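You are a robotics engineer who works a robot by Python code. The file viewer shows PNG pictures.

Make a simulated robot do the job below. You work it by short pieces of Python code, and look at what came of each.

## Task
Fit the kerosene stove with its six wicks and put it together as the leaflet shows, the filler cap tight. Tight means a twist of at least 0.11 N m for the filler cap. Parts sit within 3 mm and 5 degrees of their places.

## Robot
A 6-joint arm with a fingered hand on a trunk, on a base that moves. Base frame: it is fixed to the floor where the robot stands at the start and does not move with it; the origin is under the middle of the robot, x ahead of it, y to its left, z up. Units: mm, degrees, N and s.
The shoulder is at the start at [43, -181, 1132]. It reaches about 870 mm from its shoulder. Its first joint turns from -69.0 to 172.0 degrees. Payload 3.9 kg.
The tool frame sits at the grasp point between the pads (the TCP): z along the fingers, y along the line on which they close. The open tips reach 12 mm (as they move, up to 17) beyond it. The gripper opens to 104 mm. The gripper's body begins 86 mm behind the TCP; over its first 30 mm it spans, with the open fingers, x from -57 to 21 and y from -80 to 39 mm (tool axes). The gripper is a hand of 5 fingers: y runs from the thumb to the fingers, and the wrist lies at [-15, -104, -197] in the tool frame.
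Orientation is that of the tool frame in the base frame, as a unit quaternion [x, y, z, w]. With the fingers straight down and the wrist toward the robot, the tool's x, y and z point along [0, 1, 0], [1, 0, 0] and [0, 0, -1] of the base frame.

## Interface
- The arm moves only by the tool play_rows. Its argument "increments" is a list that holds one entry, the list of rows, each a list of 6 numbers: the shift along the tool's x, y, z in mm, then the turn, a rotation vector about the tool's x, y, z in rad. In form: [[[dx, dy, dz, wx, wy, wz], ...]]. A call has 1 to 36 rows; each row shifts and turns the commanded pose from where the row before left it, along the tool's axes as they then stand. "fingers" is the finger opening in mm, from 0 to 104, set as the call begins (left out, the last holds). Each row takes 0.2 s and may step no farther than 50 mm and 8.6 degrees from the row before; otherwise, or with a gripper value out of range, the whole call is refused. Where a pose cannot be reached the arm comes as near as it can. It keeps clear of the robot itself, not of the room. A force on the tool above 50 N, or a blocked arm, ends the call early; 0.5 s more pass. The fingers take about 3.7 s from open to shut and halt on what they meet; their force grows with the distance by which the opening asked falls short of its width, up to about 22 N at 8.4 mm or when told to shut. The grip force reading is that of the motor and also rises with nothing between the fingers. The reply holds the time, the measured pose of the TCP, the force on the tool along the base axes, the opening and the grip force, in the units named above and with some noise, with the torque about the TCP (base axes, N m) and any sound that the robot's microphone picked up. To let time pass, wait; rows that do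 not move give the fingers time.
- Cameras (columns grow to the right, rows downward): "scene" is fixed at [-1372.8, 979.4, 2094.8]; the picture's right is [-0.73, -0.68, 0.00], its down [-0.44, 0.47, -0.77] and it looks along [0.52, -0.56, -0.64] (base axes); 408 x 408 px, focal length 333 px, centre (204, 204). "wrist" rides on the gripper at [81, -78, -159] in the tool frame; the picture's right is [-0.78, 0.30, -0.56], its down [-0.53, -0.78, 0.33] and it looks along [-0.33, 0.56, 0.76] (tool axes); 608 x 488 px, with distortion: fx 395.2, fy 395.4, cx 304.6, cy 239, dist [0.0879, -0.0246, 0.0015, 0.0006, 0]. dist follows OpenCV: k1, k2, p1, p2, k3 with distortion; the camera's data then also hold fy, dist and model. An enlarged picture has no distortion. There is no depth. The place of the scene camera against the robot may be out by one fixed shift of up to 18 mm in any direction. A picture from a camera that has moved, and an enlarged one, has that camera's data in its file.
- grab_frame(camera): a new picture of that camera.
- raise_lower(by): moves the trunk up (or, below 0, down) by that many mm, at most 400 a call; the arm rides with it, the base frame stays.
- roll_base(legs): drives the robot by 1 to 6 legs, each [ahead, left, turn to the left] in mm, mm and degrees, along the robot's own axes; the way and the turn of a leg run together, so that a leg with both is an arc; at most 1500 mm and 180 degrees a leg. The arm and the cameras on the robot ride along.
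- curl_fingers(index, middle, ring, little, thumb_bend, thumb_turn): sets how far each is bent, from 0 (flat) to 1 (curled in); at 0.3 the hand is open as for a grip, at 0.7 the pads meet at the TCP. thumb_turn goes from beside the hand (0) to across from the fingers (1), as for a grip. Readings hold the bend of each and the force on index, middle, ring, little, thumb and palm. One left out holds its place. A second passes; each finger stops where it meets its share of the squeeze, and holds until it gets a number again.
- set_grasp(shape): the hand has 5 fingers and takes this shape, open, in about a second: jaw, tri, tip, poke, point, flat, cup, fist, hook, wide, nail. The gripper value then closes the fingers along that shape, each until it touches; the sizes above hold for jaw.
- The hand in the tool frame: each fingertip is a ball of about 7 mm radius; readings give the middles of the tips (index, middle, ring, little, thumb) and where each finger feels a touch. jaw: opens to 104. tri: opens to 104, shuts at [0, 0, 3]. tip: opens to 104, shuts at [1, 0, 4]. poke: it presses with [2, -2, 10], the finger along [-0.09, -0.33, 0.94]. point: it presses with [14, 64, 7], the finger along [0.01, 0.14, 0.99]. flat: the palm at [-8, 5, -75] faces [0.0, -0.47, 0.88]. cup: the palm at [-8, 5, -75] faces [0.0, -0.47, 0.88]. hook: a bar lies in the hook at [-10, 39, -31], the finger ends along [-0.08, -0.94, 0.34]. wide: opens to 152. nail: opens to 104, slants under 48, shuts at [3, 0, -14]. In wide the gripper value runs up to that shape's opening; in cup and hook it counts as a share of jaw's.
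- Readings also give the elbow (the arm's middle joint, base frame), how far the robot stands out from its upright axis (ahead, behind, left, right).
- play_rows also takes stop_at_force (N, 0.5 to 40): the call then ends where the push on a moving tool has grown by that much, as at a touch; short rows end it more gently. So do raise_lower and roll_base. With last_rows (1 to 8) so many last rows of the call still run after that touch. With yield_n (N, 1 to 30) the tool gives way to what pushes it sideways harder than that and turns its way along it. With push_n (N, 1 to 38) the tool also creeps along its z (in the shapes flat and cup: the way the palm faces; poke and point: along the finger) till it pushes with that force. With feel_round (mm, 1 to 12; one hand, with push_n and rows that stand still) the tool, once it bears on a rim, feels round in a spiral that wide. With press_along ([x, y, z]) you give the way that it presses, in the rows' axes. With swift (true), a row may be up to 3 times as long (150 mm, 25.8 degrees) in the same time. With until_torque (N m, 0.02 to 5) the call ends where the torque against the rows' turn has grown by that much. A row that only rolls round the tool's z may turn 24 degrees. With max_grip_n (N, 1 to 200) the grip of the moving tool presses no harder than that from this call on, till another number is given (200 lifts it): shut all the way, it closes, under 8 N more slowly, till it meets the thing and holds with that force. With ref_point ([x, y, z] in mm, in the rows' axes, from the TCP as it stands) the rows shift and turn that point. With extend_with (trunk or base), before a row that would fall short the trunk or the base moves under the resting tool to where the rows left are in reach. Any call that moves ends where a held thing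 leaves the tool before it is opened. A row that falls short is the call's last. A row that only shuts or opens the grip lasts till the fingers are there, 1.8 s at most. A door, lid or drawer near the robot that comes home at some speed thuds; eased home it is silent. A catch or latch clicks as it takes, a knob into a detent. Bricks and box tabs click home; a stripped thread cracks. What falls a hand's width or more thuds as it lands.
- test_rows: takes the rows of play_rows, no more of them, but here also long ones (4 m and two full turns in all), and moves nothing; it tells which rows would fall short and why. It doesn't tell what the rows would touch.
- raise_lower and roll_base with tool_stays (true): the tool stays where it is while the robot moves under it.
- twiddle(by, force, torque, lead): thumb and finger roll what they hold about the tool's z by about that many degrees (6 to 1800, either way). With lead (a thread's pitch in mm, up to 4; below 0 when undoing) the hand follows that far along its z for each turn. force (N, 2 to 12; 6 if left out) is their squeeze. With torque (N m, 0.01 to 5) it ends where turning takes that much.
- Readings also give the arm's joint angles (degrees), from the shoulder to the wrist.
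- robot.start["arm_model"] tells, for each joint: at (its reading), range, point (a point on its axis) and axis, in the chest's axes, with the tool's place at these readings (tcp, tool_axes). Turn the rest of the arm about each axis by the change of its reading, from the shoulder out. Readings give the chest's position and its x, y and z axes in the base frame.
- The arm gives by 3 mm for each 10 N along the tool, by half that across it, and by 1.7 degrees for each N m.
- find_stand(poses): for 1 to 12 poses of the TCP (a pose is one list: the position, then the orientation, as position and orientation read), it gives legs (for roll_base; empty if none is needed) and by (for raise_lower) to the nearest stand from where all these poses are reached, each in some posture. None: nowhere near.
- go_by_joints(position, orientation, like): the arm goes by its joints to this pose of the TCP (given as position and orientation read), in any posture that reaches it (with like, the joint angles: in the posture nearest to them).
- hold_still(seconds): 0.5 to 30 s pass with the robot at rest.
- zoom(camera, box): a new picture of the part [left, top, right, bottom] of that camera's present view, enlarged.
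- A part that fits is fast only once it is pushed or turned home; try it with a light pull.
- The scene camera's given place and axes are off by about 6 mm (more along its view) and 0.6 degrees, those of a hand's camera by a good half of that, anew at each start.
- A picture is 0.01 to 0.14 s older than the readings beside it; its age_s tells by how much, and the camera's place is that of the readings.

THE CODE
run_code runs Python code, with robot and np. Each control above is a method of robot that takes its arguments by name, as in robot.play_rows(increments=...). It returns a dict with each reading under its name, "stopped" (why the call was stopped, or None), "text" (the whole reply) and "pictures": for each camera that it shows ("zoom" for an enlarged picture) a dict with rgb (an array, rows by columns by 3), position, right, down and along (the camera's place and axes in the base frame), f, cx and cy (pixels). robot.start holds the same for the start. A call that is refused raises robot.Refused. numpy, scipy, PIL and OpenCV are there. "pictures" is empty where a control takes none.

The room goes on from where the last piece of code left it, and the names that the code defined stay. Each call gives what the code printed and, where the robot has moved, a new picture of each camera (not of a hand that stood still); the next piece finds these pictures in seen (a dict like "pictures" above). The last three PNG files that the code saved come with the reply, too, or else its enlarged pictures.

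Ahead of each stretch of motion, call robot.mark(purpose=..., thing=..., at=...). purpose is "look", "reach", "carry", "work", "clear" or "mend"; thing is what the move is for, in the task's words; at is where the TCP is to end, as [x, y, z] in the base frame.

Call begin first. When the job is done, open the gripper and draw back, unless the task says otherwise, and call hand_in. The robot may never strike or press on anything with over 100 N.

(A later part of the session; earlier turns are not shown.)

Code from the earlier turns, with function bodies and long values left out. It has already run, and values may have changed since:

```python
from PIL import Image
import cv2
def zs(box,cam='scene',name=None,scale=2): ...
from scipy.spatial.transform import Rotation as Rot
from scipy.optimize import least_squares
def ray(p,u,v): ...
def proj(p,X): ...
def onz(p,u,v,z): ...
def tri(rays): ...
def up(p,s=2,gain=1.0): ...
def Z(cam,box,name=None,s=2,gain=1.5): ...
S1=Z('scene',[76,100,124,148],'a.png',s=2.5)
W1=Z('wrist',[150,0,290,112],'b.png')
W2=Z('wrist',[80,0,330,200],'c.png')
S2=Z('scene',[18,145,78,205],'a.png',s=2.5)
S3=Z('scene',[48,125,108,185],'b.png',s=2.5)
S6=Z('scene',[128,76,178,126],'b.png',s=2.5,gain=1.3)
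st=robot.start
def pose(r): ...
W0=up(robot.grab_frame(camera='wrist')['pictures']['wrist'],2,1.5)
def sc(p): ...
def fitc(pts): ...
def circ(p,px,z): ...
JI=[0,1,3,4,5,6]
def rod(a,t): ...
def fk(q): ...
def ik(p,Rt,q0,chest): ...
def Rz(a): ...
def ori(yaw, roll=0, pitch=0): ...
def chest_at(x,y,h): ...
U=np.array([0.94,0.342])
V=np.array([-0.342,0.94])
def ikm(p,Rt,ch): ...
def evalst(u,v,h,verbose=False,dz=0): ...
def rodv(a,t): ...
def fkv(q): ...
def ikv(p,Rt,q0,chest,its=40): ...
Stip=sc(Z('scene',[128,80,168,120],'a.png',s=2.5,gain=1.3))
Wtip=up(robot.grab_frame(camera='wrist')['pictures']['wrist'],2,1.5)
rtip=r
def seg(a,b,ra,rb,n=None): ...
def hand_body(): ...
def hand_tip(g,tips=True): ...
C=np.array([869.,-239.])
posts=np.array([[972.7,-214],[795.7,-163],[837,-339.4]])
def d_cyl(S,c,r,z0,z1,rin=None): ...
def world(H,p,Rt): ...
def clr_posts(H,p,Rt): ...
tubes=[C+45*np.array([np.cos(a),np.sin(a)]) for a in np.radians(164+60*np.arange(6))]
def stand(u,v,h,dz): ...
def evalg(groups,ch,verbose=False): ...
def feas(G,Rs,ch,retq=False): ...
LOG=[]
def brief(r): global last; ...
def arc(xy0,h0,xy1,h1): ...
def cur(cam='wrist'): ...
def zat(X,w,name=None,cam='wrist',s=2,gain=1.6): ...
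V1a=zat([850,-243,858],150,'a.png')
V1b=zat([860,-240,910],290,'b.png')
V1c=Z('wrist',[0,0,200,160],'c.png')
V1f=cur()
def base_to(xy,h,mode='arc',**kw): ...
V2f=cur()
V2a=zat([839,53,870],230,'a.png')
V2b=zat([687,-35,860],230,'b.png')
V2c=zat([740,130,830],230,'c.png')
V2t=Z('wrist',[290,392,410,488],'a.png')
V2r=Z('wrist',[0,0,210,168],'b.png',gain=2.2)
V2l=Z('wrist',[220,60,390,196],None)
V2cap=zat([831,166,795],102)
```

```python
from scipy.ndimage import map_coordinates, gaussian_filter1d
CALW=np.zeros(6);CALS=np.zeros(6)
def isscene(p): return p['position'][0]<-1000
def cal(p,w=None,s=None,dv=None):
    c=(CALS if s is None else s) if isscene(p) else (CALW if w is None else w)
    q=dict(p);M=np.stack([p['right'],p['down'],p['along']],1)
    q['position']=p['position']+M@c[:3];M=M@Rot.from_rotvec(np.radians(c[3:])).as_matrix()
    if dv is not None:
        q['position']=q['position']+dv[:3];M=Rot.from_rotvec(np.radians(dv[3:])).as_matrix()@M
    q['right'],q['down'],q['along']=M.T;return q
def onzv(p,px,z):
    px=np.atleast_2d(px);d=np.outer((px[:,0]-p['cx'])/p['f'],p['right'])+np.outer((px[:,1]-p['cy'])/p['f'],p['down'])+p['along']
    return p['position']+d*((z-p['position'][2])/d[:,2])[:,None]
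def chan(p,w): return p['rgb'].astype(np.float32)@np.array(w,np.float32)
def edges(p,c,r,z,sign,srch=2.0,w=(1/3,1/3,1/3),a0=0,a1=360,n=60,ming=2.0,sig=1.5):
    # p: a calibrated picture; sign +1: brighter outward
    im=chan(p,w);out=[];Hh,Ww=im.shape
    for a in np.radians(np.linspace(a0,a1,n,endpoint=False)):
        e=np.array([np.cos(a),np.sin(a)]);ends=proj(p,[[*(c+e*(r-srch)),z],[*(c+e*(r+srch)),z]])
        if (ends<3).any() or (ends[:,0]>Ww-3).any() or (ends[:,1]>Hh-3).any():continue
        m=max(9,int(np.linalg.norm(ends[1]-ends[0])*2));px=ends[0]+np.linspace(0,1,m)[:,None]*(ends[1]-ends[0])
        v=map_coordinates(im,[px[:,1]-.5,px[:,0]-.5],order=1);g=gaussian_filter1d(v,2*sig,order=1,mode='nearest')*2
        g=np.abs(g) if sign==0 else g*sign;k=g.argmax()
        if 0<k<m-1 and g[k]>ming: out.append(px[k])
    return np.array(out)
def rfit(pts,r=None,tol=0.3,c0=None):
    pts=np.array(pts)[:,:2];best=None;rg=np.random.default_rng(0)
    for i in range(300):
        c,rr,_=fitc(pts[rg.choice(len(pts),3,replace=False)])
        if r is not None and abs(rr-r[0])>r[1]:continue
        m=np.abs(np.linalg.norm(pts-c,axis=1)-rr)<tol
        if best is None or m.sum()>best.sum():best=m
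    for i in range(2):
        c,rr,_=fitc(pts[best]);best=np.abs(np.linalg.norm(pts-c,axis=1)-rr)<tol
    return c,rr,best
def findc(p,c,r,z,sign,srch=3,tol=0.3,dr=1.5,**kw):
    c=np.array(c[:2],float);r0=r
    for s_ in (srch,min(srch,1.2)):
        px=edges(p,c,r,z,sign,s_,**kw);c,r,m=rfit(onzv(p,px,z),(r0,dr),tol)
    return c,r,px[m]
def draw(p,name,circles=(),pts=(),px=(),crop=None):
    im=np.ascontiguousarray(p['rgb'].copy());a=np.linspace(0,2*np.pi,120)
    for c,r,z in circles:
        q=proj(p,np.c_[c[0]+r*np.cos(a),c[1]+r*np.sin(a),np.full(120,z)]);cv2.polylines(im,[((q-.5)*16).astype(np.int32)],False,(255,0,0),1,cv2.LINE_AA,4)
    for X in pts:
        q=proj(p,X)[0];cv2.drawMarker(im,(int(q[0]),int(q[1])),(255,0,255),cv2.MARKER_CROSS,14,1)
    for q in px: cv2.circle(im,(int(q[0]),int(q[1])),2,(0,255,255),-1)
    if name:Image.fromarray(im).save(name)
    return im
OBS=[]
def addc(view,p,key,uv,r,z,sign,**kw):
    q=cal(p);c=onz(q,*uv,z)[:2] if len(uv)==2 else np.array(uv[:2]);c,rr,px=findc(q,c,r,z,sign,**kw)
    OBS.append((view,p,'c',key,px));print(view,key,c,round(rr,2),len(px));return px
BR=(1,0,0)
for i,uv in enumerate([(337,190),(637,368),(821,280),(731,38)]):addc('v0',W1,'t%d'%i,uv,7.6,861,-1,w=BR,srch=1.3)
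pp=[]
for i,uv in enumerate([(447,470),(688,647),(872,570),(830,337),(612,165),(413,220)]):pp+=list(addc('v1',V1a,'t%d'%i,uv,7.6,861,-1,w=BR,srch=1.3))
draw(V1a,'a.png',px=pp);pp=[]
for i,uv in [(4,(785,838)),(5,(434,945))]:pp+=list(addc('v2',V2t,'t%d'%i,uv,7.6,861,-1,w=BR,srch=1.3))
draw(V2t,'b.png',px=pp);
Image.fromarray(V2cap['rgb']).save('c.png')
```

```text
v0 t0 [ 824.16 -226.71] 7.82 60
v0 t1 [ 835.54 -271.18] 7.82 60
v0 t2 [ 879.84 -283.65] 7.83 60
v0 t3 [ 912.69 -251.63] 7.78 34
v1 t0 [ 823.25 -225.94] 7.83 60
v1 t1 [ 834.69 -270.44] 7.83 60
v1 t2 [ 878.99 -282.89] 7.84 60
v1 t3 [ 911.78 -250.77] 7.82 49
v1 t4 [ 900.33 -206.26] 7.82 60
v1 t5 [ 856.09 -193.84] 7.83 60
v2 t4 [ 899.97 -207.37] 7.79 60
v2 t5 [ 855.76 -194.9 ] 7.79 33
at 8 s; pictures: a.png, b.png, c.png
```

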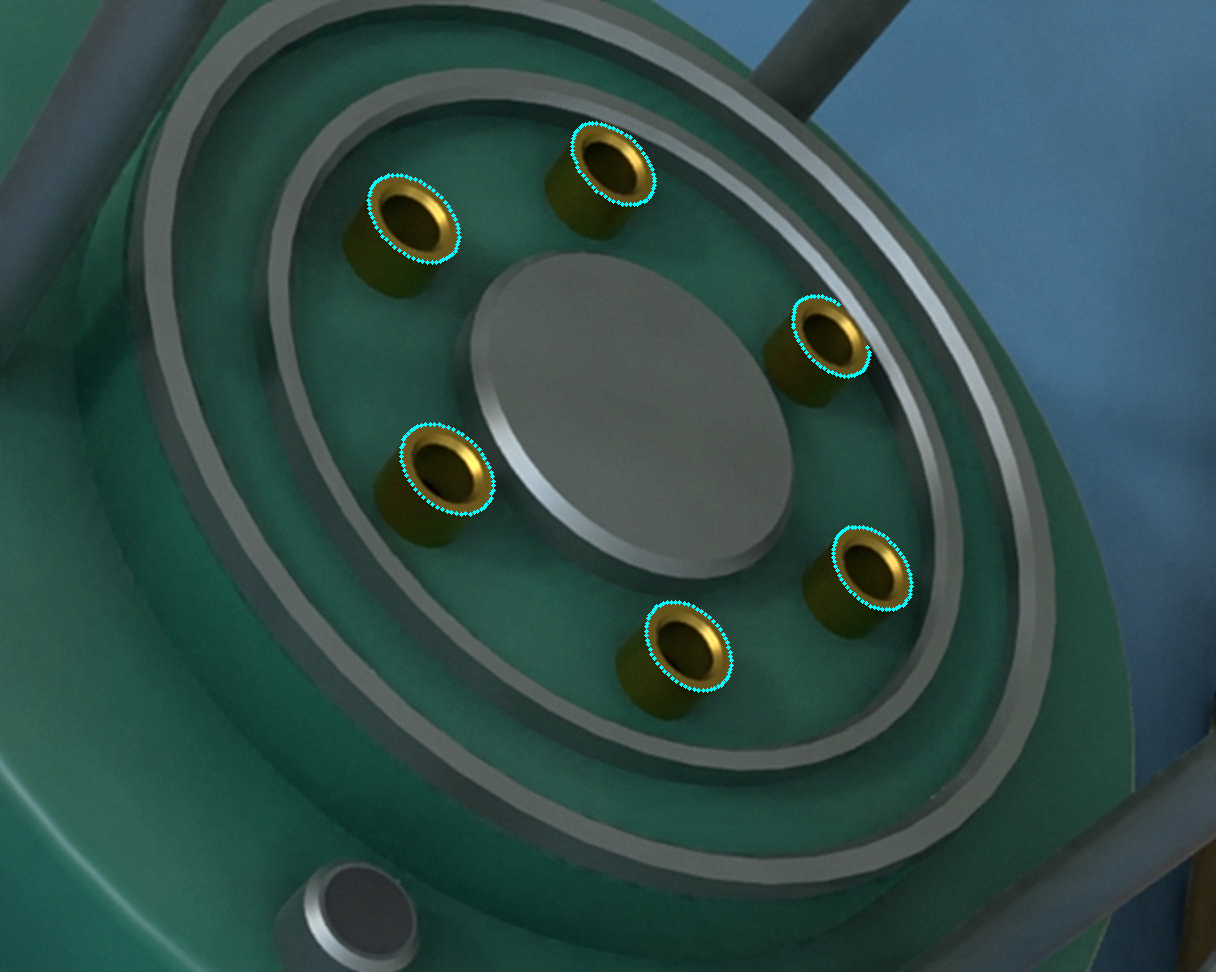

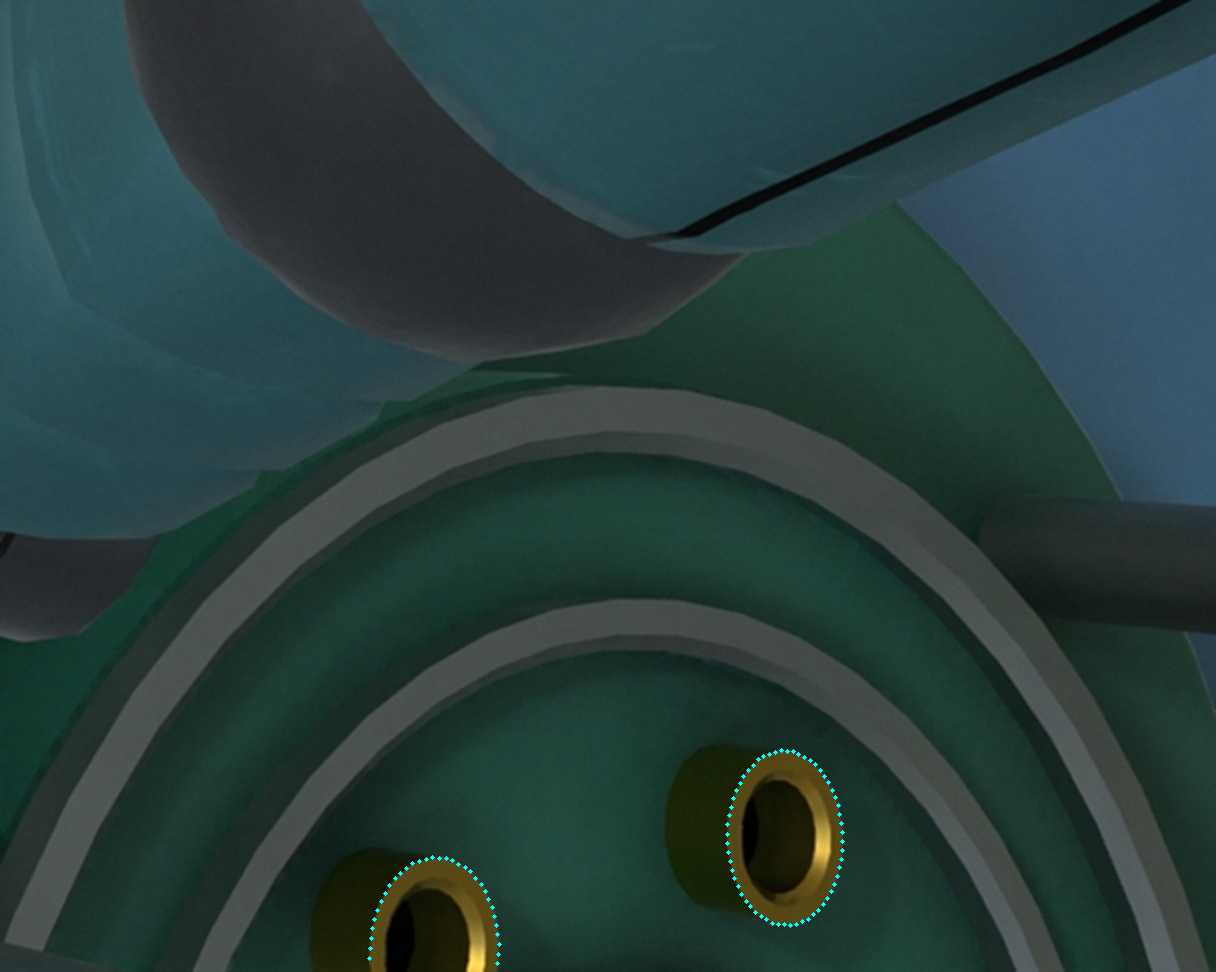

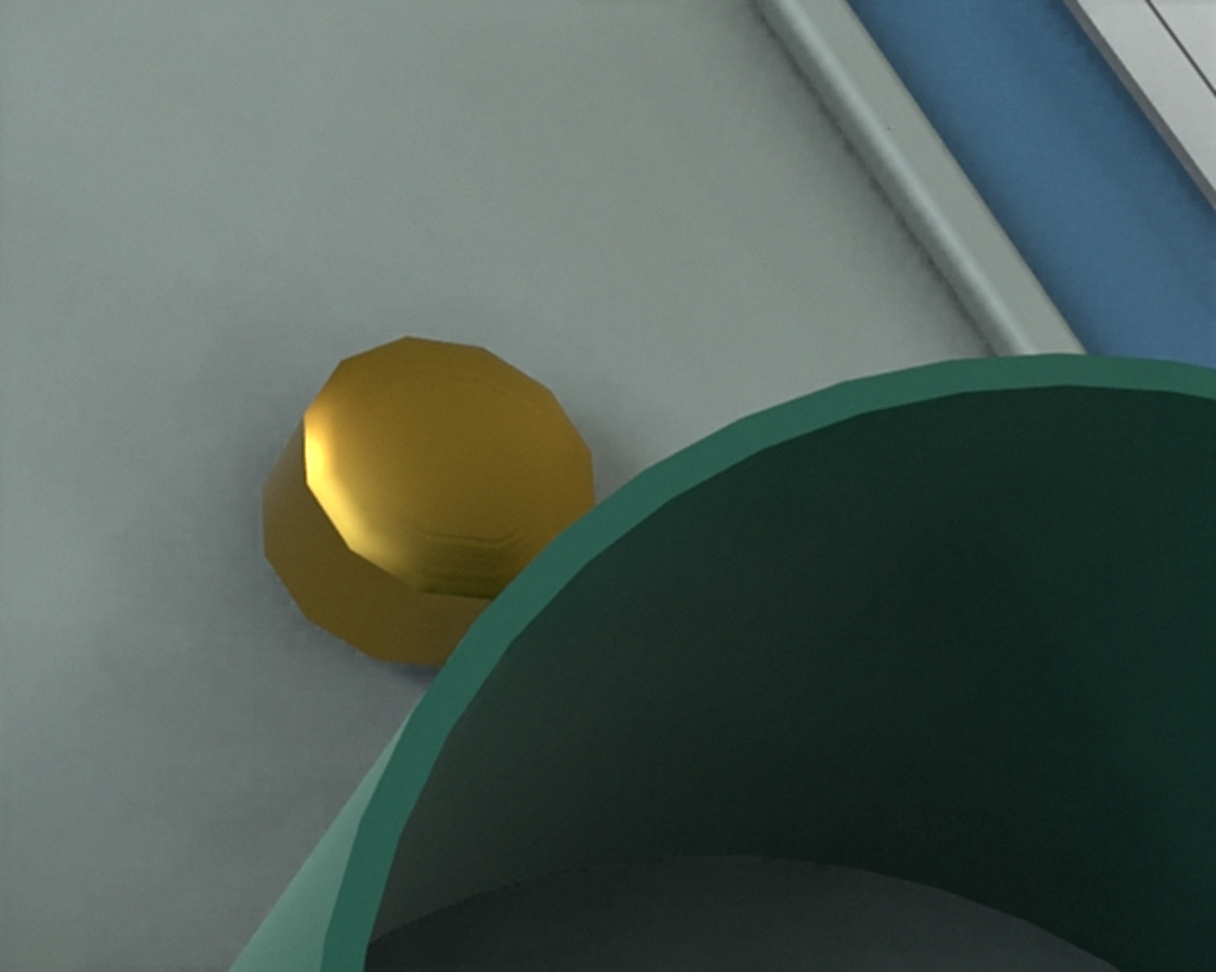

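```python
PAR=dict(Cx=867.5,Cy=-238.4,phi=164.3,Rt=46,zt=861,rt=7.82,nx=765.,ny=-265.,nz=843.,nr=7.5,Rp=106.,pphi=134.3,zp=986.,
 dx=839.,dy=53.,dr=79.,dz=890.,dri=76.,ox=687.,oy=-35.,orr=60.,oz=878.,ori=57.,ix=677.,iy=110.,ir=34.6,iri=31.6,iz=868.,ztray=783.,
 gx=719.,gy=326.,gphi=37.,gR=106.,gz=786.,ghr=5.5,gro=124.,kx=831.,ky=166.,kr=14.7,kz=799.)
def ang(c,r,a): return np.array([c[0]+r*np.cos(np.radians(a)),c[1]+r*np.sin(np.radians(a))])
MOD={}
for i in range(6): MOD['t%d'%i]=lambda P,i=i:(ang((P['Cx'],P['Cy']),P['Rt'],P['phi']+60*i),P['rt'],P['zt'])
for i in range(3):
    MOD['p%d'%i]=lambda P,i=i:(ang((P['Cx'],P['Cy']),P['Rp'],P['pphi']+120*i),0,P['zp'])
    MOD['h%d'%i]=lambda P,i=i:(ang((P['gx'],P['gy']),P['gR'],P['gphi']+120*i),P['ghr'],P['gz'])
def cm(x,y,r,z): return lambda P:(np.array([P[x],P[y]]),P[r],P[z])
MOD.update(neck=cm('nx','ny','nr','nz'),drum=cm('dx','dy','dr','dz'),drumi=cm('dx','dy','dri','dz'),drumb=cm('dx','dy','dr','ztray'),drumib=cm('dx','dy','dri','ztray'),
 outer=cm('ox','oy','orr','oz'),outeri=cm('ox','oy','ori','oz'),outerib=cm('ox','oy','ori','ztray'),inner=cm('ix','iy','ir','iz'),inneri=cm('ix','iy','iri','iz'),innerib=cm('ix','iy','iri','ztray'),
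 ring=cm('gx','gy','gro','gz'),cap=cm('kx','ky','kr','kz'),capb=cm('kx','ky','kr','ztray'))
def addm(view,p,key,sign,**kw):
    c,r,z=MOD[key](PAR)
    try: return list(addc(view,p,key,(*c,z),r,z,sign,**kw))
    except Exception as e: print('fail',view,key,e);return []
def addp(view,p,key,uv): OBS.append((view,p,'p',key,np.array(uv,float)))
def addx(view,p,key,px): OBS.append((view,p,'c',key,np.array(px,float)))
def BA(verbose=True,fixed=()):
    global CALW,CALS,DV
    keys=[k for k in PAR if k not in fixed];views=sorted({o[0] for o in OBS if o[0]!='s'})
    x0=np.r_[[PAR[k] for k in keys],CALW,CALS,np.zeros(6*len(views))];n=len(keys)
    def f(x,det=False):
        P=dict(PAR);P.update(zip(keys,x[:n]));w=x[n:n+6];s=x[n+6:n+12];dv=x[n+12:].reshape(-1,6)
        out=[(x[:n]-x0[:n])/50,w/[3,3,3,.3,.3,.3],s/[12,12,12,.5,.5,.5],(dv/[.2,.2,.2,.04,.04,.04]).ravel()];D=[]
        for v,p,kind,key,px in OBS:
            q=cal(p,w,s,None if v=='s' or kind=='tool' else dv[views.index(v)])
            if kind=='tool':
                X=key;e=(proj(q,X)[0]-px)*np.linalg.norm(X-q['position'])/q['f'];out.append(e/(0.7 if v=='s' else 0.4));D.append((v,'tool',e));continue
            c,r,z=MOD[key](P);sg=0.6 if v=='s' else 0.15
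            if kind=='p':
                X=np.array([*c,z]);e=(proj(q,X)[0]-px)*np.linalg.norm(X-q['position'])/q['f'];out.append(e/(0.6 if v=='s' else 0.4))
            else:
                e=np.linalg.norm(onzv(q,px,z)[:,:2]-c,axis=1)-r;out.append(e/sg*min(1,np.sqrt(6/len(e)))*(0.6 if v=='s' else 1))
            D.append((v,key,e))
        return D if det else np.concatenate(out)
    sol=least_squares(f,x0,loss='soft_l1',f_scale=2);x=sol.x
    sd=np.sqrt(np.diag(np.linalg.inv(sol.jac.T@sol.jac)))
    PAR.update(zip(keys,x[:n]));CALW=x[n:n+6];CALS=x[n+6:n+12];DV=dict(zip(views,x[n+12:].reshape(-1,6)))
    if verbose:
        print(' '.join('%s=%.2f(%.1f)'%(k,a,b) for k,a,b in zip(keys,x,sd)))
        print('W',CALW,sd[n:n+6],'S',CALS);print(DV)
        print('big',[(v,k,round(float(np.sqrt((e**2).mean())),2)) for v,k,e in f(x,True) if np.sqrt((e**2).mean())>0.3])
for i,uv in [(0,(545,590)),(1,(631,540)),(2,(590,489)),(3,(467,490)),(4,(379,542))]:addp('s',S1,'t%d'%i,uv)
addp('s',S1,'neck',(737,649));addp('v0',W1,'neck',(347,681));addp('v1',V1a,'neck',(368,911))
for i,a,b in [(0,(372,357),(397,73)),(1,(723,165),(989,570)),(2,(221,165),(851,28))]:addp('s',S1,'p%d'%i,a);addp('v1',V1b,'p%d'%i,b)
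addp('v0',W2,'p1',(1172,27))
for i,uv in [(0,(199,415)),(2,(677,311)),(1,(480,570))]:addp('s',S2,'h%d'%i,uv)
addp('v2',V2r,'h0',(493,119));addp('v2',V2r,'h2',(323,844))
addx('v2',V2cap,'cap',[(304,416),(341,361),(408,336),(484,347),(551,390),(591,454),(308,484),(350,549),(420,591)])
addx('v2',V2cap,'capb',[(262,490),(265,555),(306,619),(374,659)])
addx('s',S3,'cap',[(122,495),(140,478),(165,473),(193,485),(180,502),(150,508)]);addx('s',S3,'capb',[(131,525),(145,537),(165,540),(190,533),(203,515)])
G_=(-1,1,0)
pp=addm('v2',V2a,'drumi',1,w=(0,1,0),srch=3,ming=1)+addm('v2',V2a,'drum',-1,w=G_,srch=3,ming=1,a0=-100,a1=110)+addm('v2',V2a,'drumib',1,w=G_,srch=3,ming=1,a0=-50,a1=90)
draw(V2a,'a.png',px=pp)
pp=addm('v2',V2b,'outeri',1,srch=3,ming=1)+addm('v2',V2b,'outer',-1,w=(1,0,-1),srch=3,ming=.7)+addm('v2',V2b,'outerib',1,srch=4,ming=1)
draw(V2b,'b.png',px=pp);addm('v1',V1c,'outeri',1,srch=3,ming=1)
pp=addm('v2',V2c,'inneri',1,srch=3,ming=1)+addm('v2',V2c,'inner',-1,w=(1,0,-1),srch=3,ming=.7)+addm('v2',V2c,'innerib',1,srch=4,ming=1,a0=10,a1=130)
draw(V2c,'c.png',px=pp);addm('v2',V2r,'ring',1,srch=4,a0=-20,a1=60)
BA()
```

```text
v2 drumi [836.31  51.46] 76.51 7
v2 drum [825.03  54.05] 78.25 59
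fail v2 drumib Cannot take a larger sample than population when replace is False
v2 outeri [672.71 -33.22] 57.06 41
v2 outer [686.47 -35.27] 59.23 11
v2 outerib [672.75 -33.32] 56.91 43
fail v1 outeri Cannot take a larger sample than population when replace is False
v2 inneri [662.56 112.39] 31.47 39
v2 inner [662.33 112.34] 34.43 29
v2 innerib [662.54 111.93] 31.49 50
v2 ring [719.17 330.08] 123.56 13
Cx=840.29(10.0) Cy=-225.60(6.2) phi=164.33(0.2) Rt=44.15(0.6) zt=869.48(4.8) rt=7.51(0.1) nx=741.24(8.6) ny=-250.77(6.4) nz=853.40(4.9) nr=7.50(50.0) Rp=100.83(1.5) pphi=134.34(0.3) zp=986.47(4.8) dx=613.38(7.4) dy=-20.66(3.3) dr=0.45(1.1) dz=1217.09(8.2) dri=0.46(1.2) ox=653.41(7.3) oy=-27.76(3.3) orr=58.98(0.9) oz=892.69(4.8) ori=53.62(0.8) ix=643.43(7.3) iy=109.61(2.0) ir=32.42(0.5) iri=29.74(0.4) iz=882.28(4.8) ztray=801.41(5.1) gx=679.61(8.0) gy=311.75(3.2) gphi=38.31(0.2) gR=100.38(1.5) gz=804.75(5.1) ghr=5.50(50.0) gro=134.05(2.0) kx=787.07(9.4) ky=162.18(2.4) kr=13.85(0.2) kz=816.49(5.1)
W [-17.69   0.61  -5.15   0.07  -0.09   0.04] [8.77 2.13 3.8  0.13 0.09 0.16] S [-18.82 -16.81 110.08  -0.28   0.02  -0.48]
{'v0': array([-0.12,  0.05, -0.03,  0.01,  0.04,  0.03]), 'v1': array([ 0.21, -0.01,  0.02,  0.02, -0.03, -0.01]), 'v2': array([-0.07, -0.04,  0.  , -0.01, -0.02, -0.02])}
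big [('s', 't2', 0.37), ('s', 't4', 0.47), ('s', 'p0', 0.35), ('v1', 'p0', 0.59), ('s', 'p2', 0.56), ('v1', 'p2', 0.56), ('v0', 'p1', 0.5), ('s', 'cap', 0.56), ('s', 'capb', 0.64), ('v2', 'outer', 8.68), ('v2', 'ring', 0.51)]
at 8 s; pictures: a.png, b.png, c.png
```

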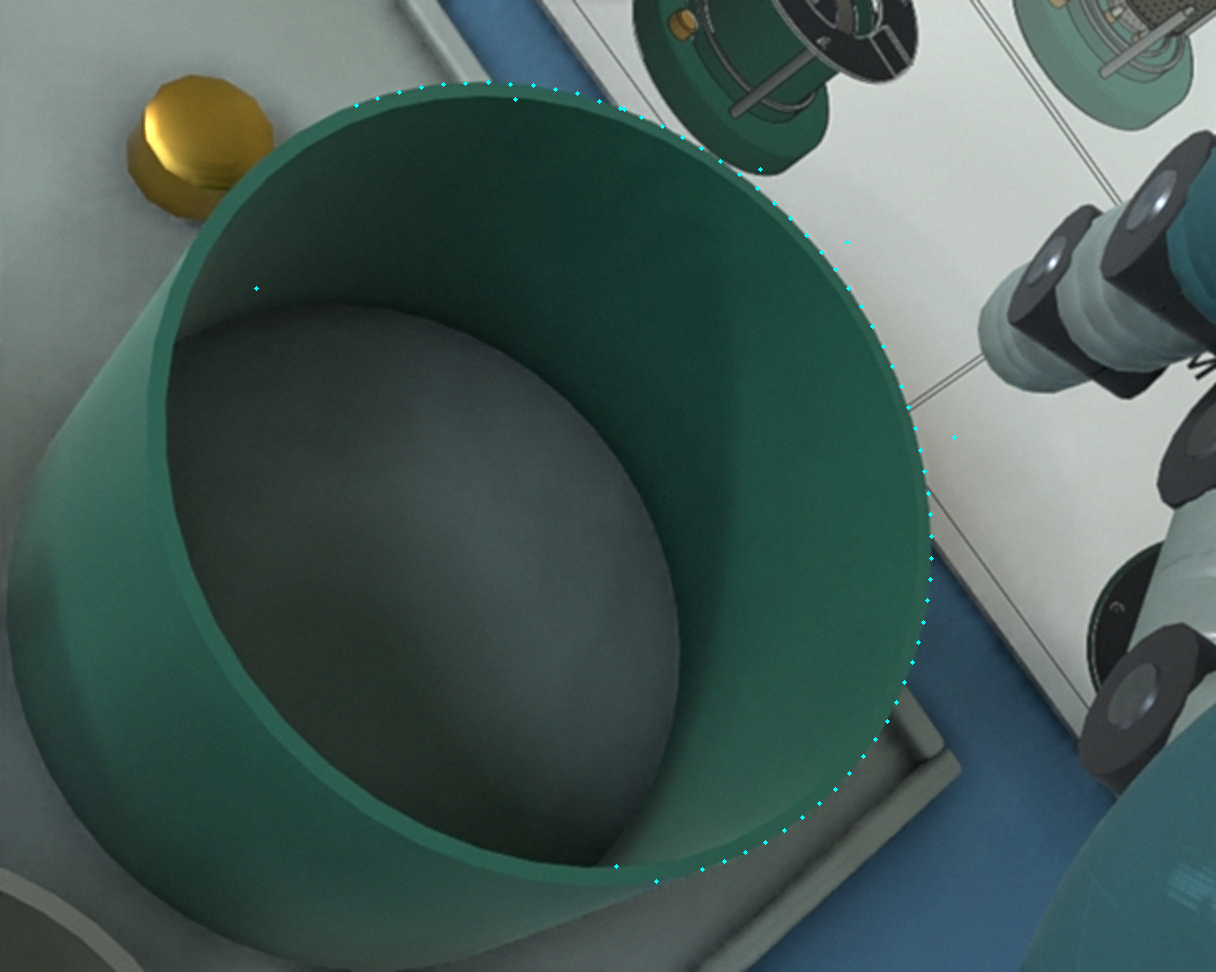

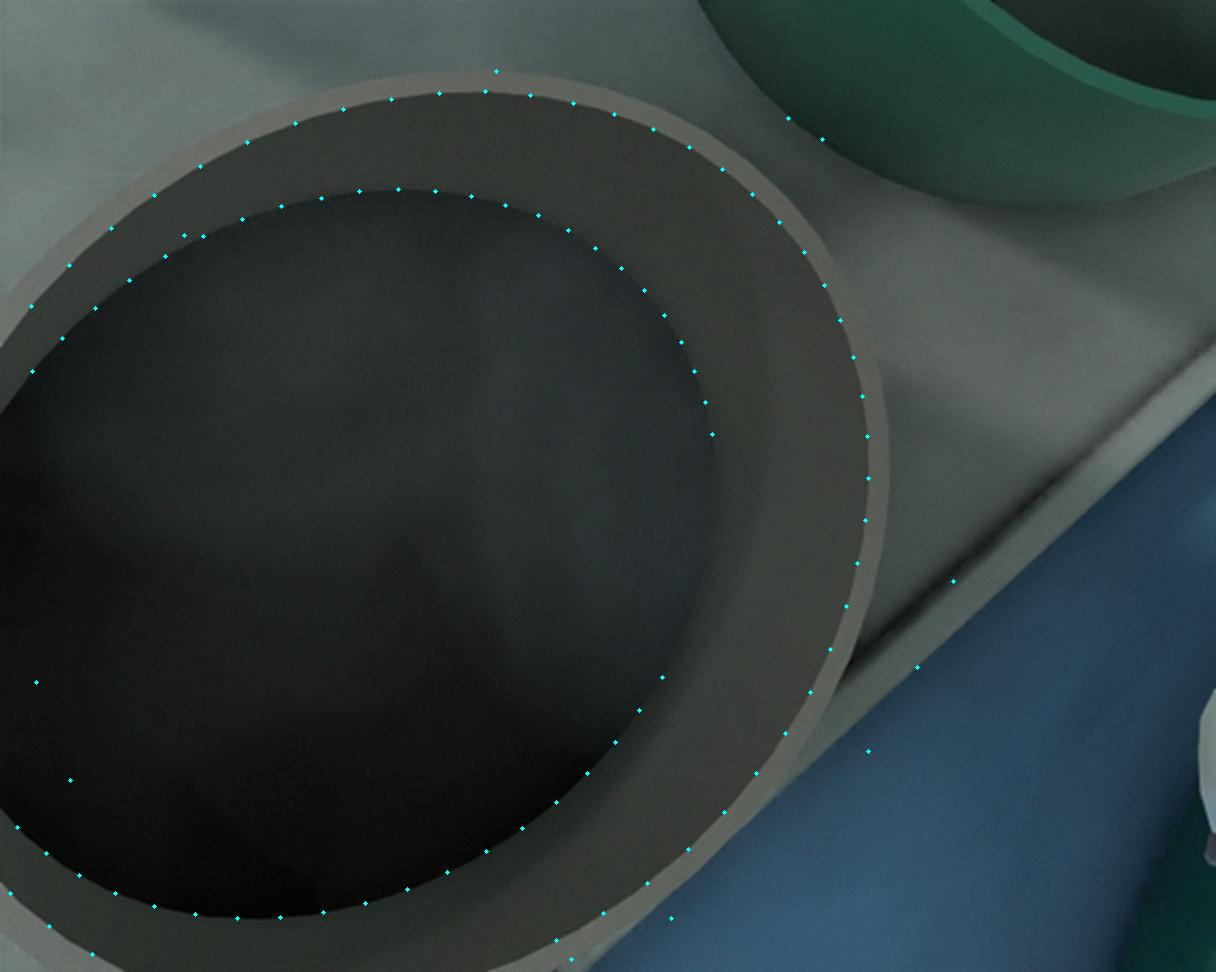

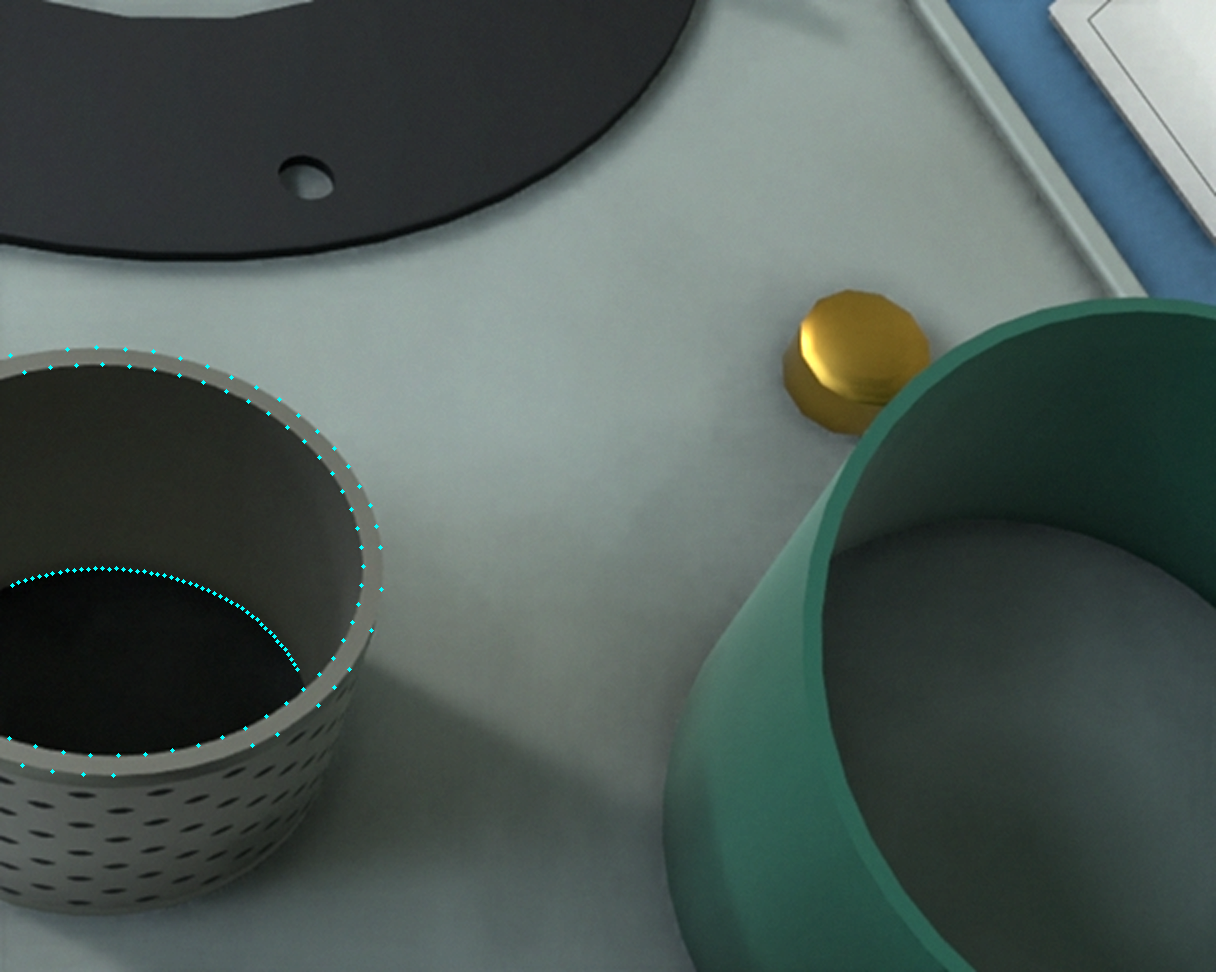

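```python
OBS=[o for o in OBS if not (o[0]=='v2' and o[3] in('drumi','outer','ring'))]
PAR=dict(Cx=867.5,Cy=-238.4,phi=164.3,Rt=46,zt=861,rt=7.82,nx=765.,ny=-265.,nz=843.,nr=7.5,Rp=106.,pphi=134.3,zp=986.,
 dx=825.,dy=54.,dr=78.3,dz=890.,dri=75.3,ox=672.7,oy=-33.2,orr=60.,oz=878.,ori=57.,ix=662.5,iy=112.3,ir=34.5,iri=31.5,iz=868.,ztray=783.,
 gx=704.,gy=326.,gphi=37.,gR=106.,gz=786.,ghr=5.5,gro=124.,kx=817.,ky=166.,kr=14.7,kz=799.)
CALW=np.zeros(6);CALS=np.zeros(6)
pp=addm('v2',V2a,'drumi',1,w=(0,1,0),srch=1.5,ming=1)+addm('v2',V2a,'drumib',1,w=G_,srch=3,ming=.7,a0=-50,a1=90)+addm('v2',V2a,'drumb',-1,w=G_,srch=3,ming=.7,a0=130,a1=260)
draw(V2a,'a.png',px=pp)
addm('v2',V2b,'outer',-1,w=(1,0,-1),srch=1.5,ming=.7)
pp=addm('v1',V1c,'outeri',1,srch=2,ming=1)+addm('v1',V1c,'drumb',1,srch=3,ming=1,a0=200,a1=270);draw(V1c,'b.png',px=pp)
addx('s',S3,'drum',[(139,230),(200,155),(380,113),(480,128),(524,180)])
addx('s',S3,'outer',[(567,288),(620,230),(750,201),(830,216),(858,252)])
P,R=pose(rtip);tp=np.array(rtip['fingertips'])@R.T+P
Stip0=dict(Stip);Stip0['cx']+=22.5*Stip['f']/S6['f'];Stip0['cy']+=58.5*Stip['f']/S6['f']
OBS+= [('s',Stip0,'tool',tp[4],np.array([578,820.])),('s',Stip0,'tool',tp[0],np.array([299,697.]))]
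Vi=Z('wrist',[285,175,387,257],'c.png');Vt=Z('wrist',[205,400,307,482],'d.png')
BA()
P,R=pose(last);tp=np.array(last['fingertips'])@R.T+P
print(proj(Vi,tp[0]),proj(Vt,tp[4]),proj(cal(Vi),tp[0]),proj(cal(Vt),tp[4]),7*Vi['f']/np.linalg.norm(tp[0]-Vi['position']),7*Vt['f']/((tp[4]-Vi['position'])@Vi['along']))
```

```text
v2 drumi [824.66  54.14] 75.36 49
v2 drumib [825.39  54.14] 75.88 44
v2 drumb [825.95  54.53] 78.97 32
v2 outer [672.71 -33.23] 60.2 31
v1 outeri [671.43 -33.16] 58.41 15
fail v1 drumb all the input arrays must have same number of dimensions, but the array at index 0 has 3 dimension(s) and the array at index 1 has 2 dimension(s)
Cx=860.97(3.7) Cy=-237.74(1.5) phi=164.15(0.1) Rt=45.51(0.2) zt=865.34(2.4) rt=7.74(0.0) nx=759.41(3.4) ny=-263.47(1.6) nz=847.62(2.6) nr=7.50(50.0) Rp=104.35(0.5) pphi=134.17(0.2) zp=986.19(2.0) dx=820.86(3.1) dy=53.60(1.3) dr=78.40(0.4) dz=891.09(2.3) dri=75.32(0.4) ox=668.69(2.6) oy=-33.90(1.0) orr=60.01(0.3) oz=880.80(2.3) ori=56.84(0.3) ix=658.35(2.4) iy=111.07(1.1) ir=34.22(0.2) iri=31.38(0.2) iz=871.21(2.4) ztray=785.58(2.7) gx=696.19(2.4) gy=324.08(1.9) gphi=38.42(0.2) gR=105.71(0.6) gz=788.71(2.7) ghr=5.50(50.0) gro=124.00(50.0) kx=809.72(3.0) ky=166.49(1.5) kr=14.58(0.1) kz=801.64(2.7)
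W [-0.87  0.84 -3.15 -0.02 -0.15  0.1 ] [1.77 0.88 2.04 0.07 0.06 0.1 ] S [-3.   24.34 15.19  0.31  0.38 -0.65]
{'v0': array([-0.1 , -0.  , -0.01,  0.01,  0.02,  0.  ]), 'v1': array([ 0.15,  0.05,  0.13,  0.03, -0.02, -0.1 ]), 'v2': array([-0.04, -0.05, -0.11, -0.02, -0.01,  0.09])}
big [('s', 't0', 1.23), ('s', 't1', 1.13), ('s', 't2', 0.36), ('s', 't3', 0.39), ('s', 't4', 1.6), ('s', 'neck', 1.56), ('v0', 'neck', 0.3), ('s', 'p0', 1.22), ('v1', 'p0', 0.33), ('s', 'p1', 0.68), ('s', 'p2', 0.98), ('v1', 'p2', 0.59), ('v0', 'p1', 0.62), ('s', 'h0', 1.04), ('s', 'h2', 0.36), ('s', 'h1', 0.75), ('s', 'cap', 0.45), ('s', 'capb', 0.87), ('s', 'drum', 1.36), ('s', 'outer', 1.86), ('s', 'tool', 1.11), ('s', 'tool', 1.04)]
[[563.32 565.97]] [[604.77 591.06]] [[589.13 548.88]] [[659.5  515.67]] 146.03476761048293 211.623778445458
at 8 s; pictures: b.png, c.png, d.png
```

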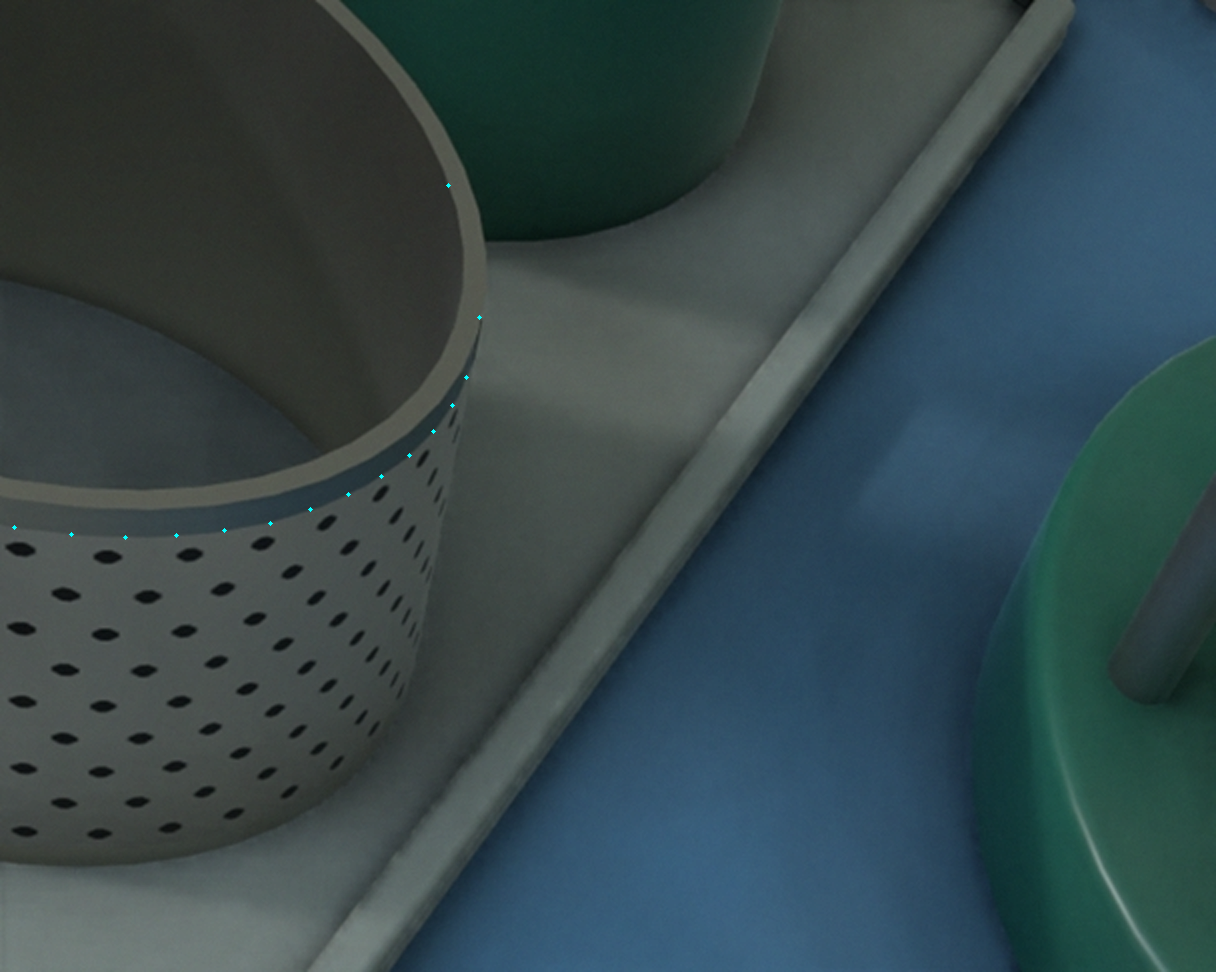

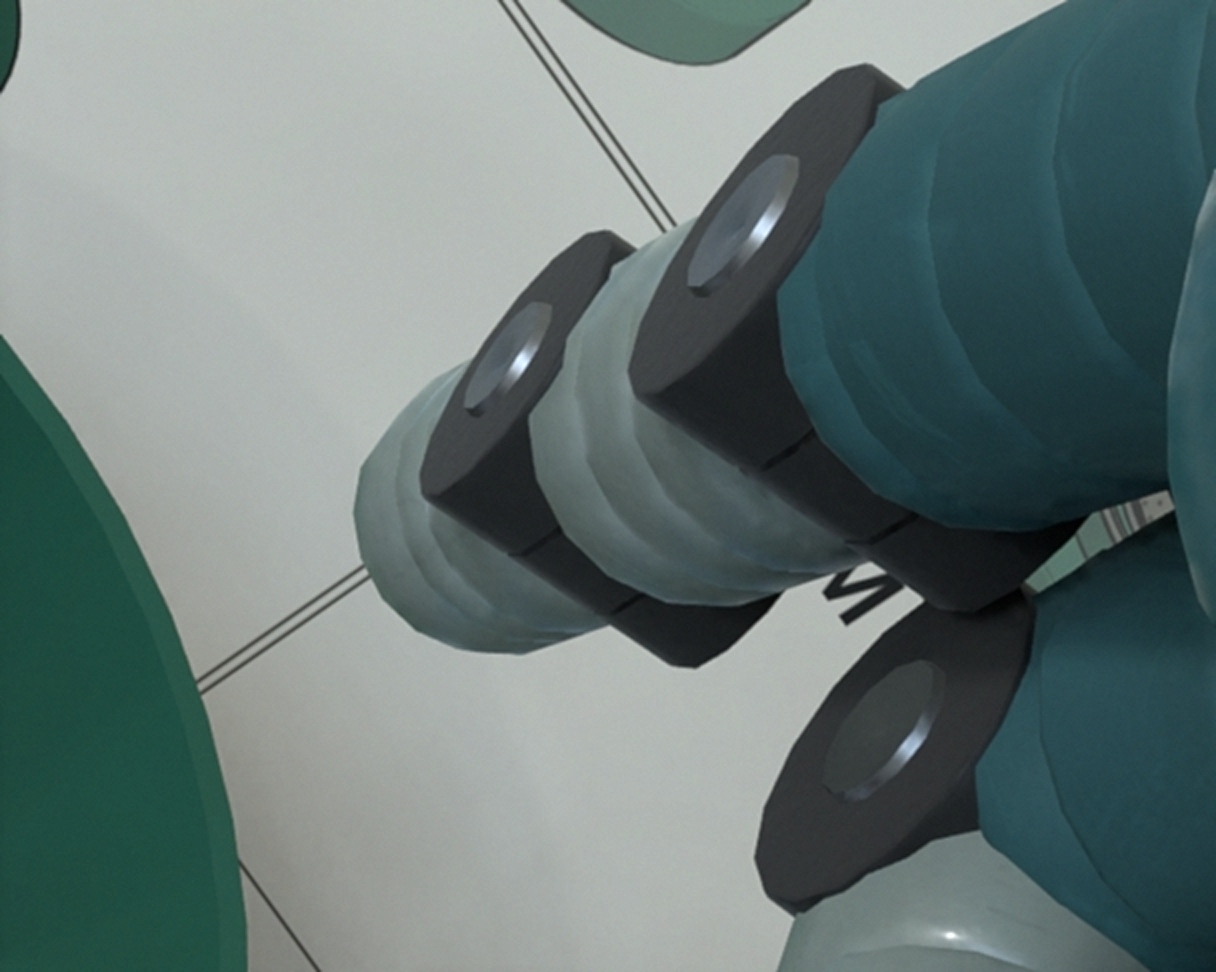

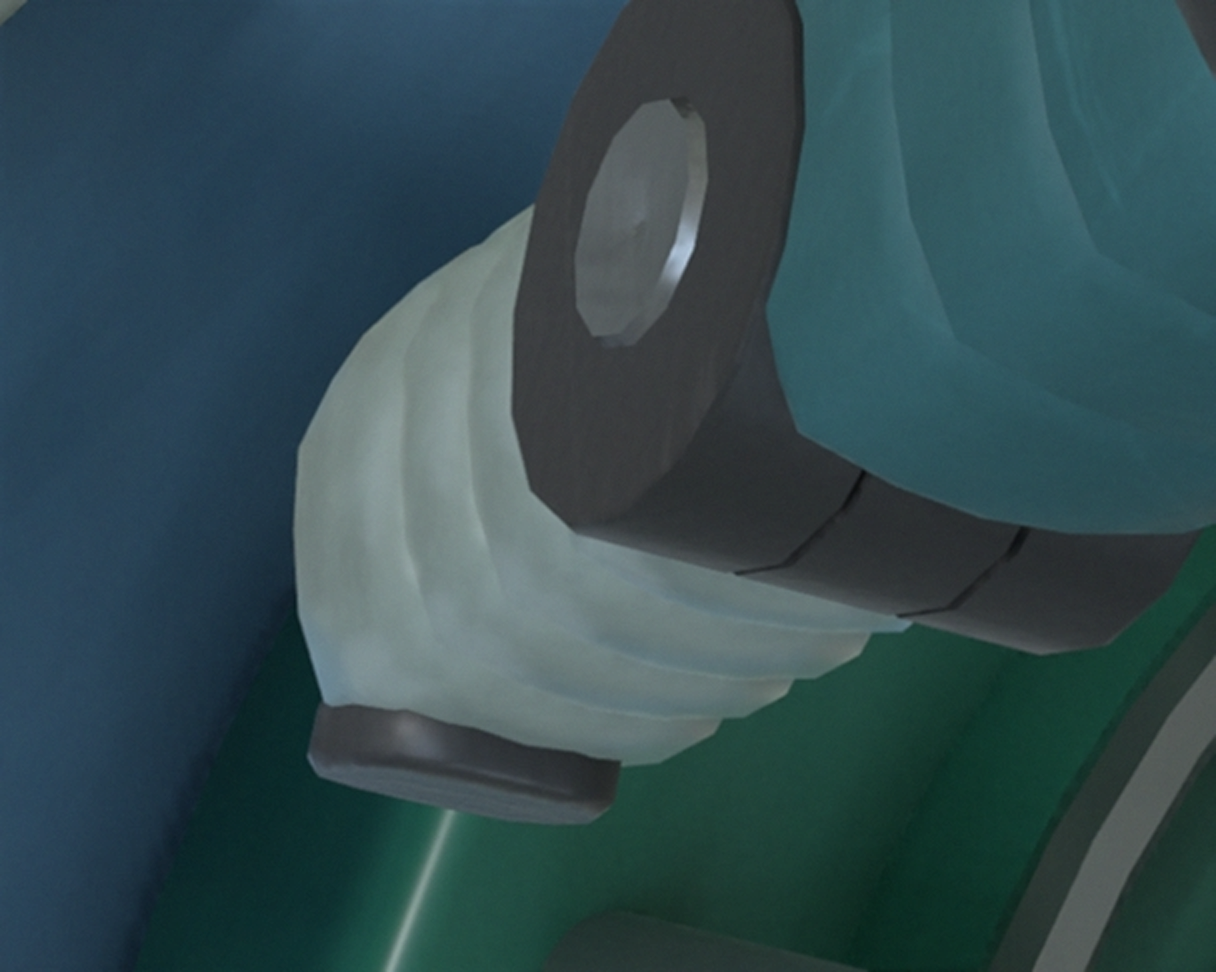

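```python
OBS=[o for o in OBS if not (o[0]=='v1' and o[3] in('outeri',))]
addx('v1',V1c,'outeri',[(0,477),(70,487),(140,490),(205,485),(270,472),(320,456),(385,420),(425,380),(455,320),(464,265),(455,205),(420,125),(365,50)])
OBS+= [('v2',Vi,'tool',tp[0],np.array([500,512.])),('v2',Vt,'tool',tp[4],np.array([540,535.]))]
BA()
```

```text
Cx=868.41(0.9) Cy=-243.37(0.5) phi=163.99(0.1) Rt=45.98(0.1) zt=860.09(1.0) rt=7.83(0.0) nx=765.03(1.1) ny=-269.03(0.5) nz=843.36(1.2) nr=7.50(50.0) Rp=105.09(0.3) pphi=133.98(0.2) zp=982.22(0.9) dx=825.21(0.8) dy=50.31(0.5) dr=77.78(0.2) dz=893.12(1.1) dri=74.75(0.2) ox=673.69(0.6) oy=-35.55(0.4) orr=59.38(0.1) oz=883.41(1.0) ori=56.26(0.1) ix=664.31(0.6) iy=108.19(0.5) ir=33.92(0.1) iri=31.11(0.1) iz=873.43(1.1) ztray=788.61(1.2) gx=703.16(0.8) gy=319.15(0.9) gphi=38.01(0.1) gR=104.86(0.3) gz=792.32(1.2) ghr=5.50(50.0) gro=124.00(50.0) kx=814.81(0.8) ky=162.35(0.6) kr=14.47(0.1) kz=804.44(1.2)
W [ 2.84  1.82  0.65 -0.17 -0.04  0.26] [0.32 0.34 0.75 0.05 0.04 0.05] S [-9.09 -2.5  23.89 -0.28  0.36 -0.34]
{'v0': array([-0.15,  0.08, -0.06,  0.02,  0.04,  0.05]), 'v1': array([ 0.15, -0.13, -0.18,  0.  ,  0.  , -0.05]), 'v2': array([-0.03,  0.02,  0.26,  0.01, -0.04, -0.  ])}
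big [('s', 't2', 0.33), ('s', 't4', 0.65), ('v1', 'p0', 0.59), ('v1', 'p2', 0.7), ('v0', 'p1', 0.41), ('s', 'cap', 0.55), ('s', 'capb', 0.68), ('s', 'drum', 0.59), ('s', 'outer', 0.51), ('s', 'tool', 0.51), ('s', 'tool', 0.91)]
at 8 s; pictures: none, as the robot has not moved
```

```python
prs=[(st,W0),(rtip,Wtip),(LOG[1],V1f),(LOG[2],V2f)]
def camM(p): return Rot.from_matrix(np.stack([p['right'],p['down'],p['along']],1)).as_matrix()
for r_,p in prs:
    P,R=pose(r_);print(p['position'],R.T@(p['position']-P),np.degrees(Rot.from_matrix(R.T@camM(p)).as_rotvec()))
def chest_now(r=None):
    r=r or last;return np.array(r['chest position']),Rot.from_matrix(np.array(r['chest axes']).T).as_matrix()
cp1,cR1=chest_now(LOG[0])
def chest_at(x,y,h): return Rz(h)@cp1+[x,y,0],Rz(h)@cR1
def base_now():
    cp,cR=chest_now();h=np.degrees(np.arctan2(cR[1,0],cR[0,0]));return np.r_[(cp-Rz(h)@cp1)[:2],h]
print(base_now(),last['robot x, y, heading'])
def qnow(): return np.array(last['joint angles'])[JI]
cp,cR=chest_now();print(cR@fk(qnow())[0]+cp,last['position'])
def upd():
    global C,posts,tubes,NECK
    C=np.array([PAR['Cx'],PAR['Cy']]);posts=np.array([MOD['p%d'%i](PAR)[0] for i in range(3)]);tubes=[MOD['t%d'%i](PAR)[0] for i in range(6)];NECK=np.array([PAR['nx'],PAR['ny'],PAR['nz']])
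upd()
H=hand_tip(42);ya=np.arange(0,61,10)
for pi in (0,10):
  for ro in (15,20,25,30): print('cap',pi,ro,np.array([d_cyl(world(H,[814.8,162.4,801],ori(a,ro,pi)),[825.2,50.3],77.8,780,893).min() for a in ya]).round(1))
ya=np.arange(50,121,10)
for ro in (0,25): print('neck',ro,np.array([clr_posts(H,[765,-269,845],ori(a,ro)) for a in ya]).astype(int))
def bestbase(KPs,near=None,thr=15,us=(100,130,160,185),vs=range(-380,101,40),hs=range(10,101,10),n=6):
    near=base_now() if near is None else near;G=np.array([k[0] for k in KPs],float);Rs=np.array([k[1] for k in KPs]);c=[];GG=[];RR=[]
    for u in us:
        for v in vs:
            for h in hs:
                xy=U*u+V*v;c.append((*xy,h,u,v));GG.append((G-[*xy,0])@Rz(h));RR.append(Rz(-h)@Rs)
    s=feas(np.vstack(GG),np.vstack(RR),chest_at(0,0,0)).reshape(len(c),-1).min(1);c=np.array(c)
    cost=np.hypot(np.linalg.norm(c[:,:2]-near[:2],axis=1),5*(c[:,2]-near[2]))
    o=np.argsort(cost+1e4*(s<thr));print(np.c_[c,s,cost][o[:n]].round());print('best',np.c_[c,s,cost][np.argsort(-s)[:3]].round())
bestbase([((815,162,801),ori(30,25)),((790,190,930),ori(30,25))])
bestbase([((765,-269,845),ori(95,25)),((765,-269,845),ori(70)),((765,-269,845),ori(90)),((720,-260,930),ori(60,25))],near=np.array([135,-76,60]))
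```

```text
[ 387.  -314.5 1225.3] [  81.84  -78.6  -156.67] [-38.65  38.59 143.54]
[ 386.4 -313.8 1226.1] [  82.55  -79.7  -157.37] [-38.73  38.4  143.7 ]
[ 461.9 -266.6 1226.8] [  81.94  -78.45 -158.32] [-38.34  38.38 143.51]
[ 629.   -25.7 1225.2] [  81.9   -78.28 -156.87] [-38.58  38.28 143.61]
[132.06 -76.11  45.04] [135.2, -76.3, 45.0]
[ 738.61  -25.57 1071.33] [742.1, -27.7, 1068.2]
cap 0 15 [-5.4 -1.6  1.1  3.7  5.4  7.9  4.8]
cap 0 20 [-0.6  2.6  5.   8.1  9.7  9.6  5.9]
cap 0 25 [ 4.4  7.   9.2 11.8 13.8  9.5  5.8]
cap 0 30 [ 9.5 11.6 13.5 15.7 13.6  9.4  5.7]
cap 10 15 [-5.1 -0.5  3.6  8.4 12.  10.9  7. ]
cap 10 20 [-0.8  3.5  7.2 11.6 15.5 11.1  7.1]
cap 10 25 [ 3.7  7.7 11.1 15.  15.7 11.3  7.3]
cap 10 30 [ 8.5 12.  15.2 18.7 15.9 11.5  7.5]
neck 0 [40 36 32 27 19  7 -2 -8]
neck 25 [50 52 57 57 54 51 51 42]
[[ 128.  -60.   50.  100. -100.   20.   30.]
 [ 156.  -50.   50.  130. -100.   22.   44.]
 [ 170.  -87.   50.  130. -140.   18.   47.]
 [ 115.  -22.   50.  100.  -60.   24.   62.]
 [ 185.  -39.   50.  160. -100.   20.   69.]
 [ 143.  -12.   50.  130.  -60.   27.   70.]]
best [[ 88. 138.  50. 130. 100.  36. 220.]
 [102. 101.  50. 130.  60.  35. 181.]
 [116. 149.  40. 160. 100.  35. 227.]]
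[[ 156. -135.   30.  100. -180.   18.  162.]
 [ 169. -173.   30.  100. -220.   20.  182.]
 [ 142.  -97.   20.  100. -140.   18.  201.]
 [ 156.  -50.   20.  130. -100.   18.  203.]
 [ 170.  -87.   20.  130. -140.   22.  203.]
 [ 183. -210.   30.  100. -260.   19.  207.]]
best [[ 156. -135.   20.  100. -180.   23.  210.]
 [ 169. -173.   20.  100. -220.   23.  225.]
 [ 170.  -87.   20.  130. -140.   22.  203.]]
at 8 s; pictures: none, as the robot has not moved
```

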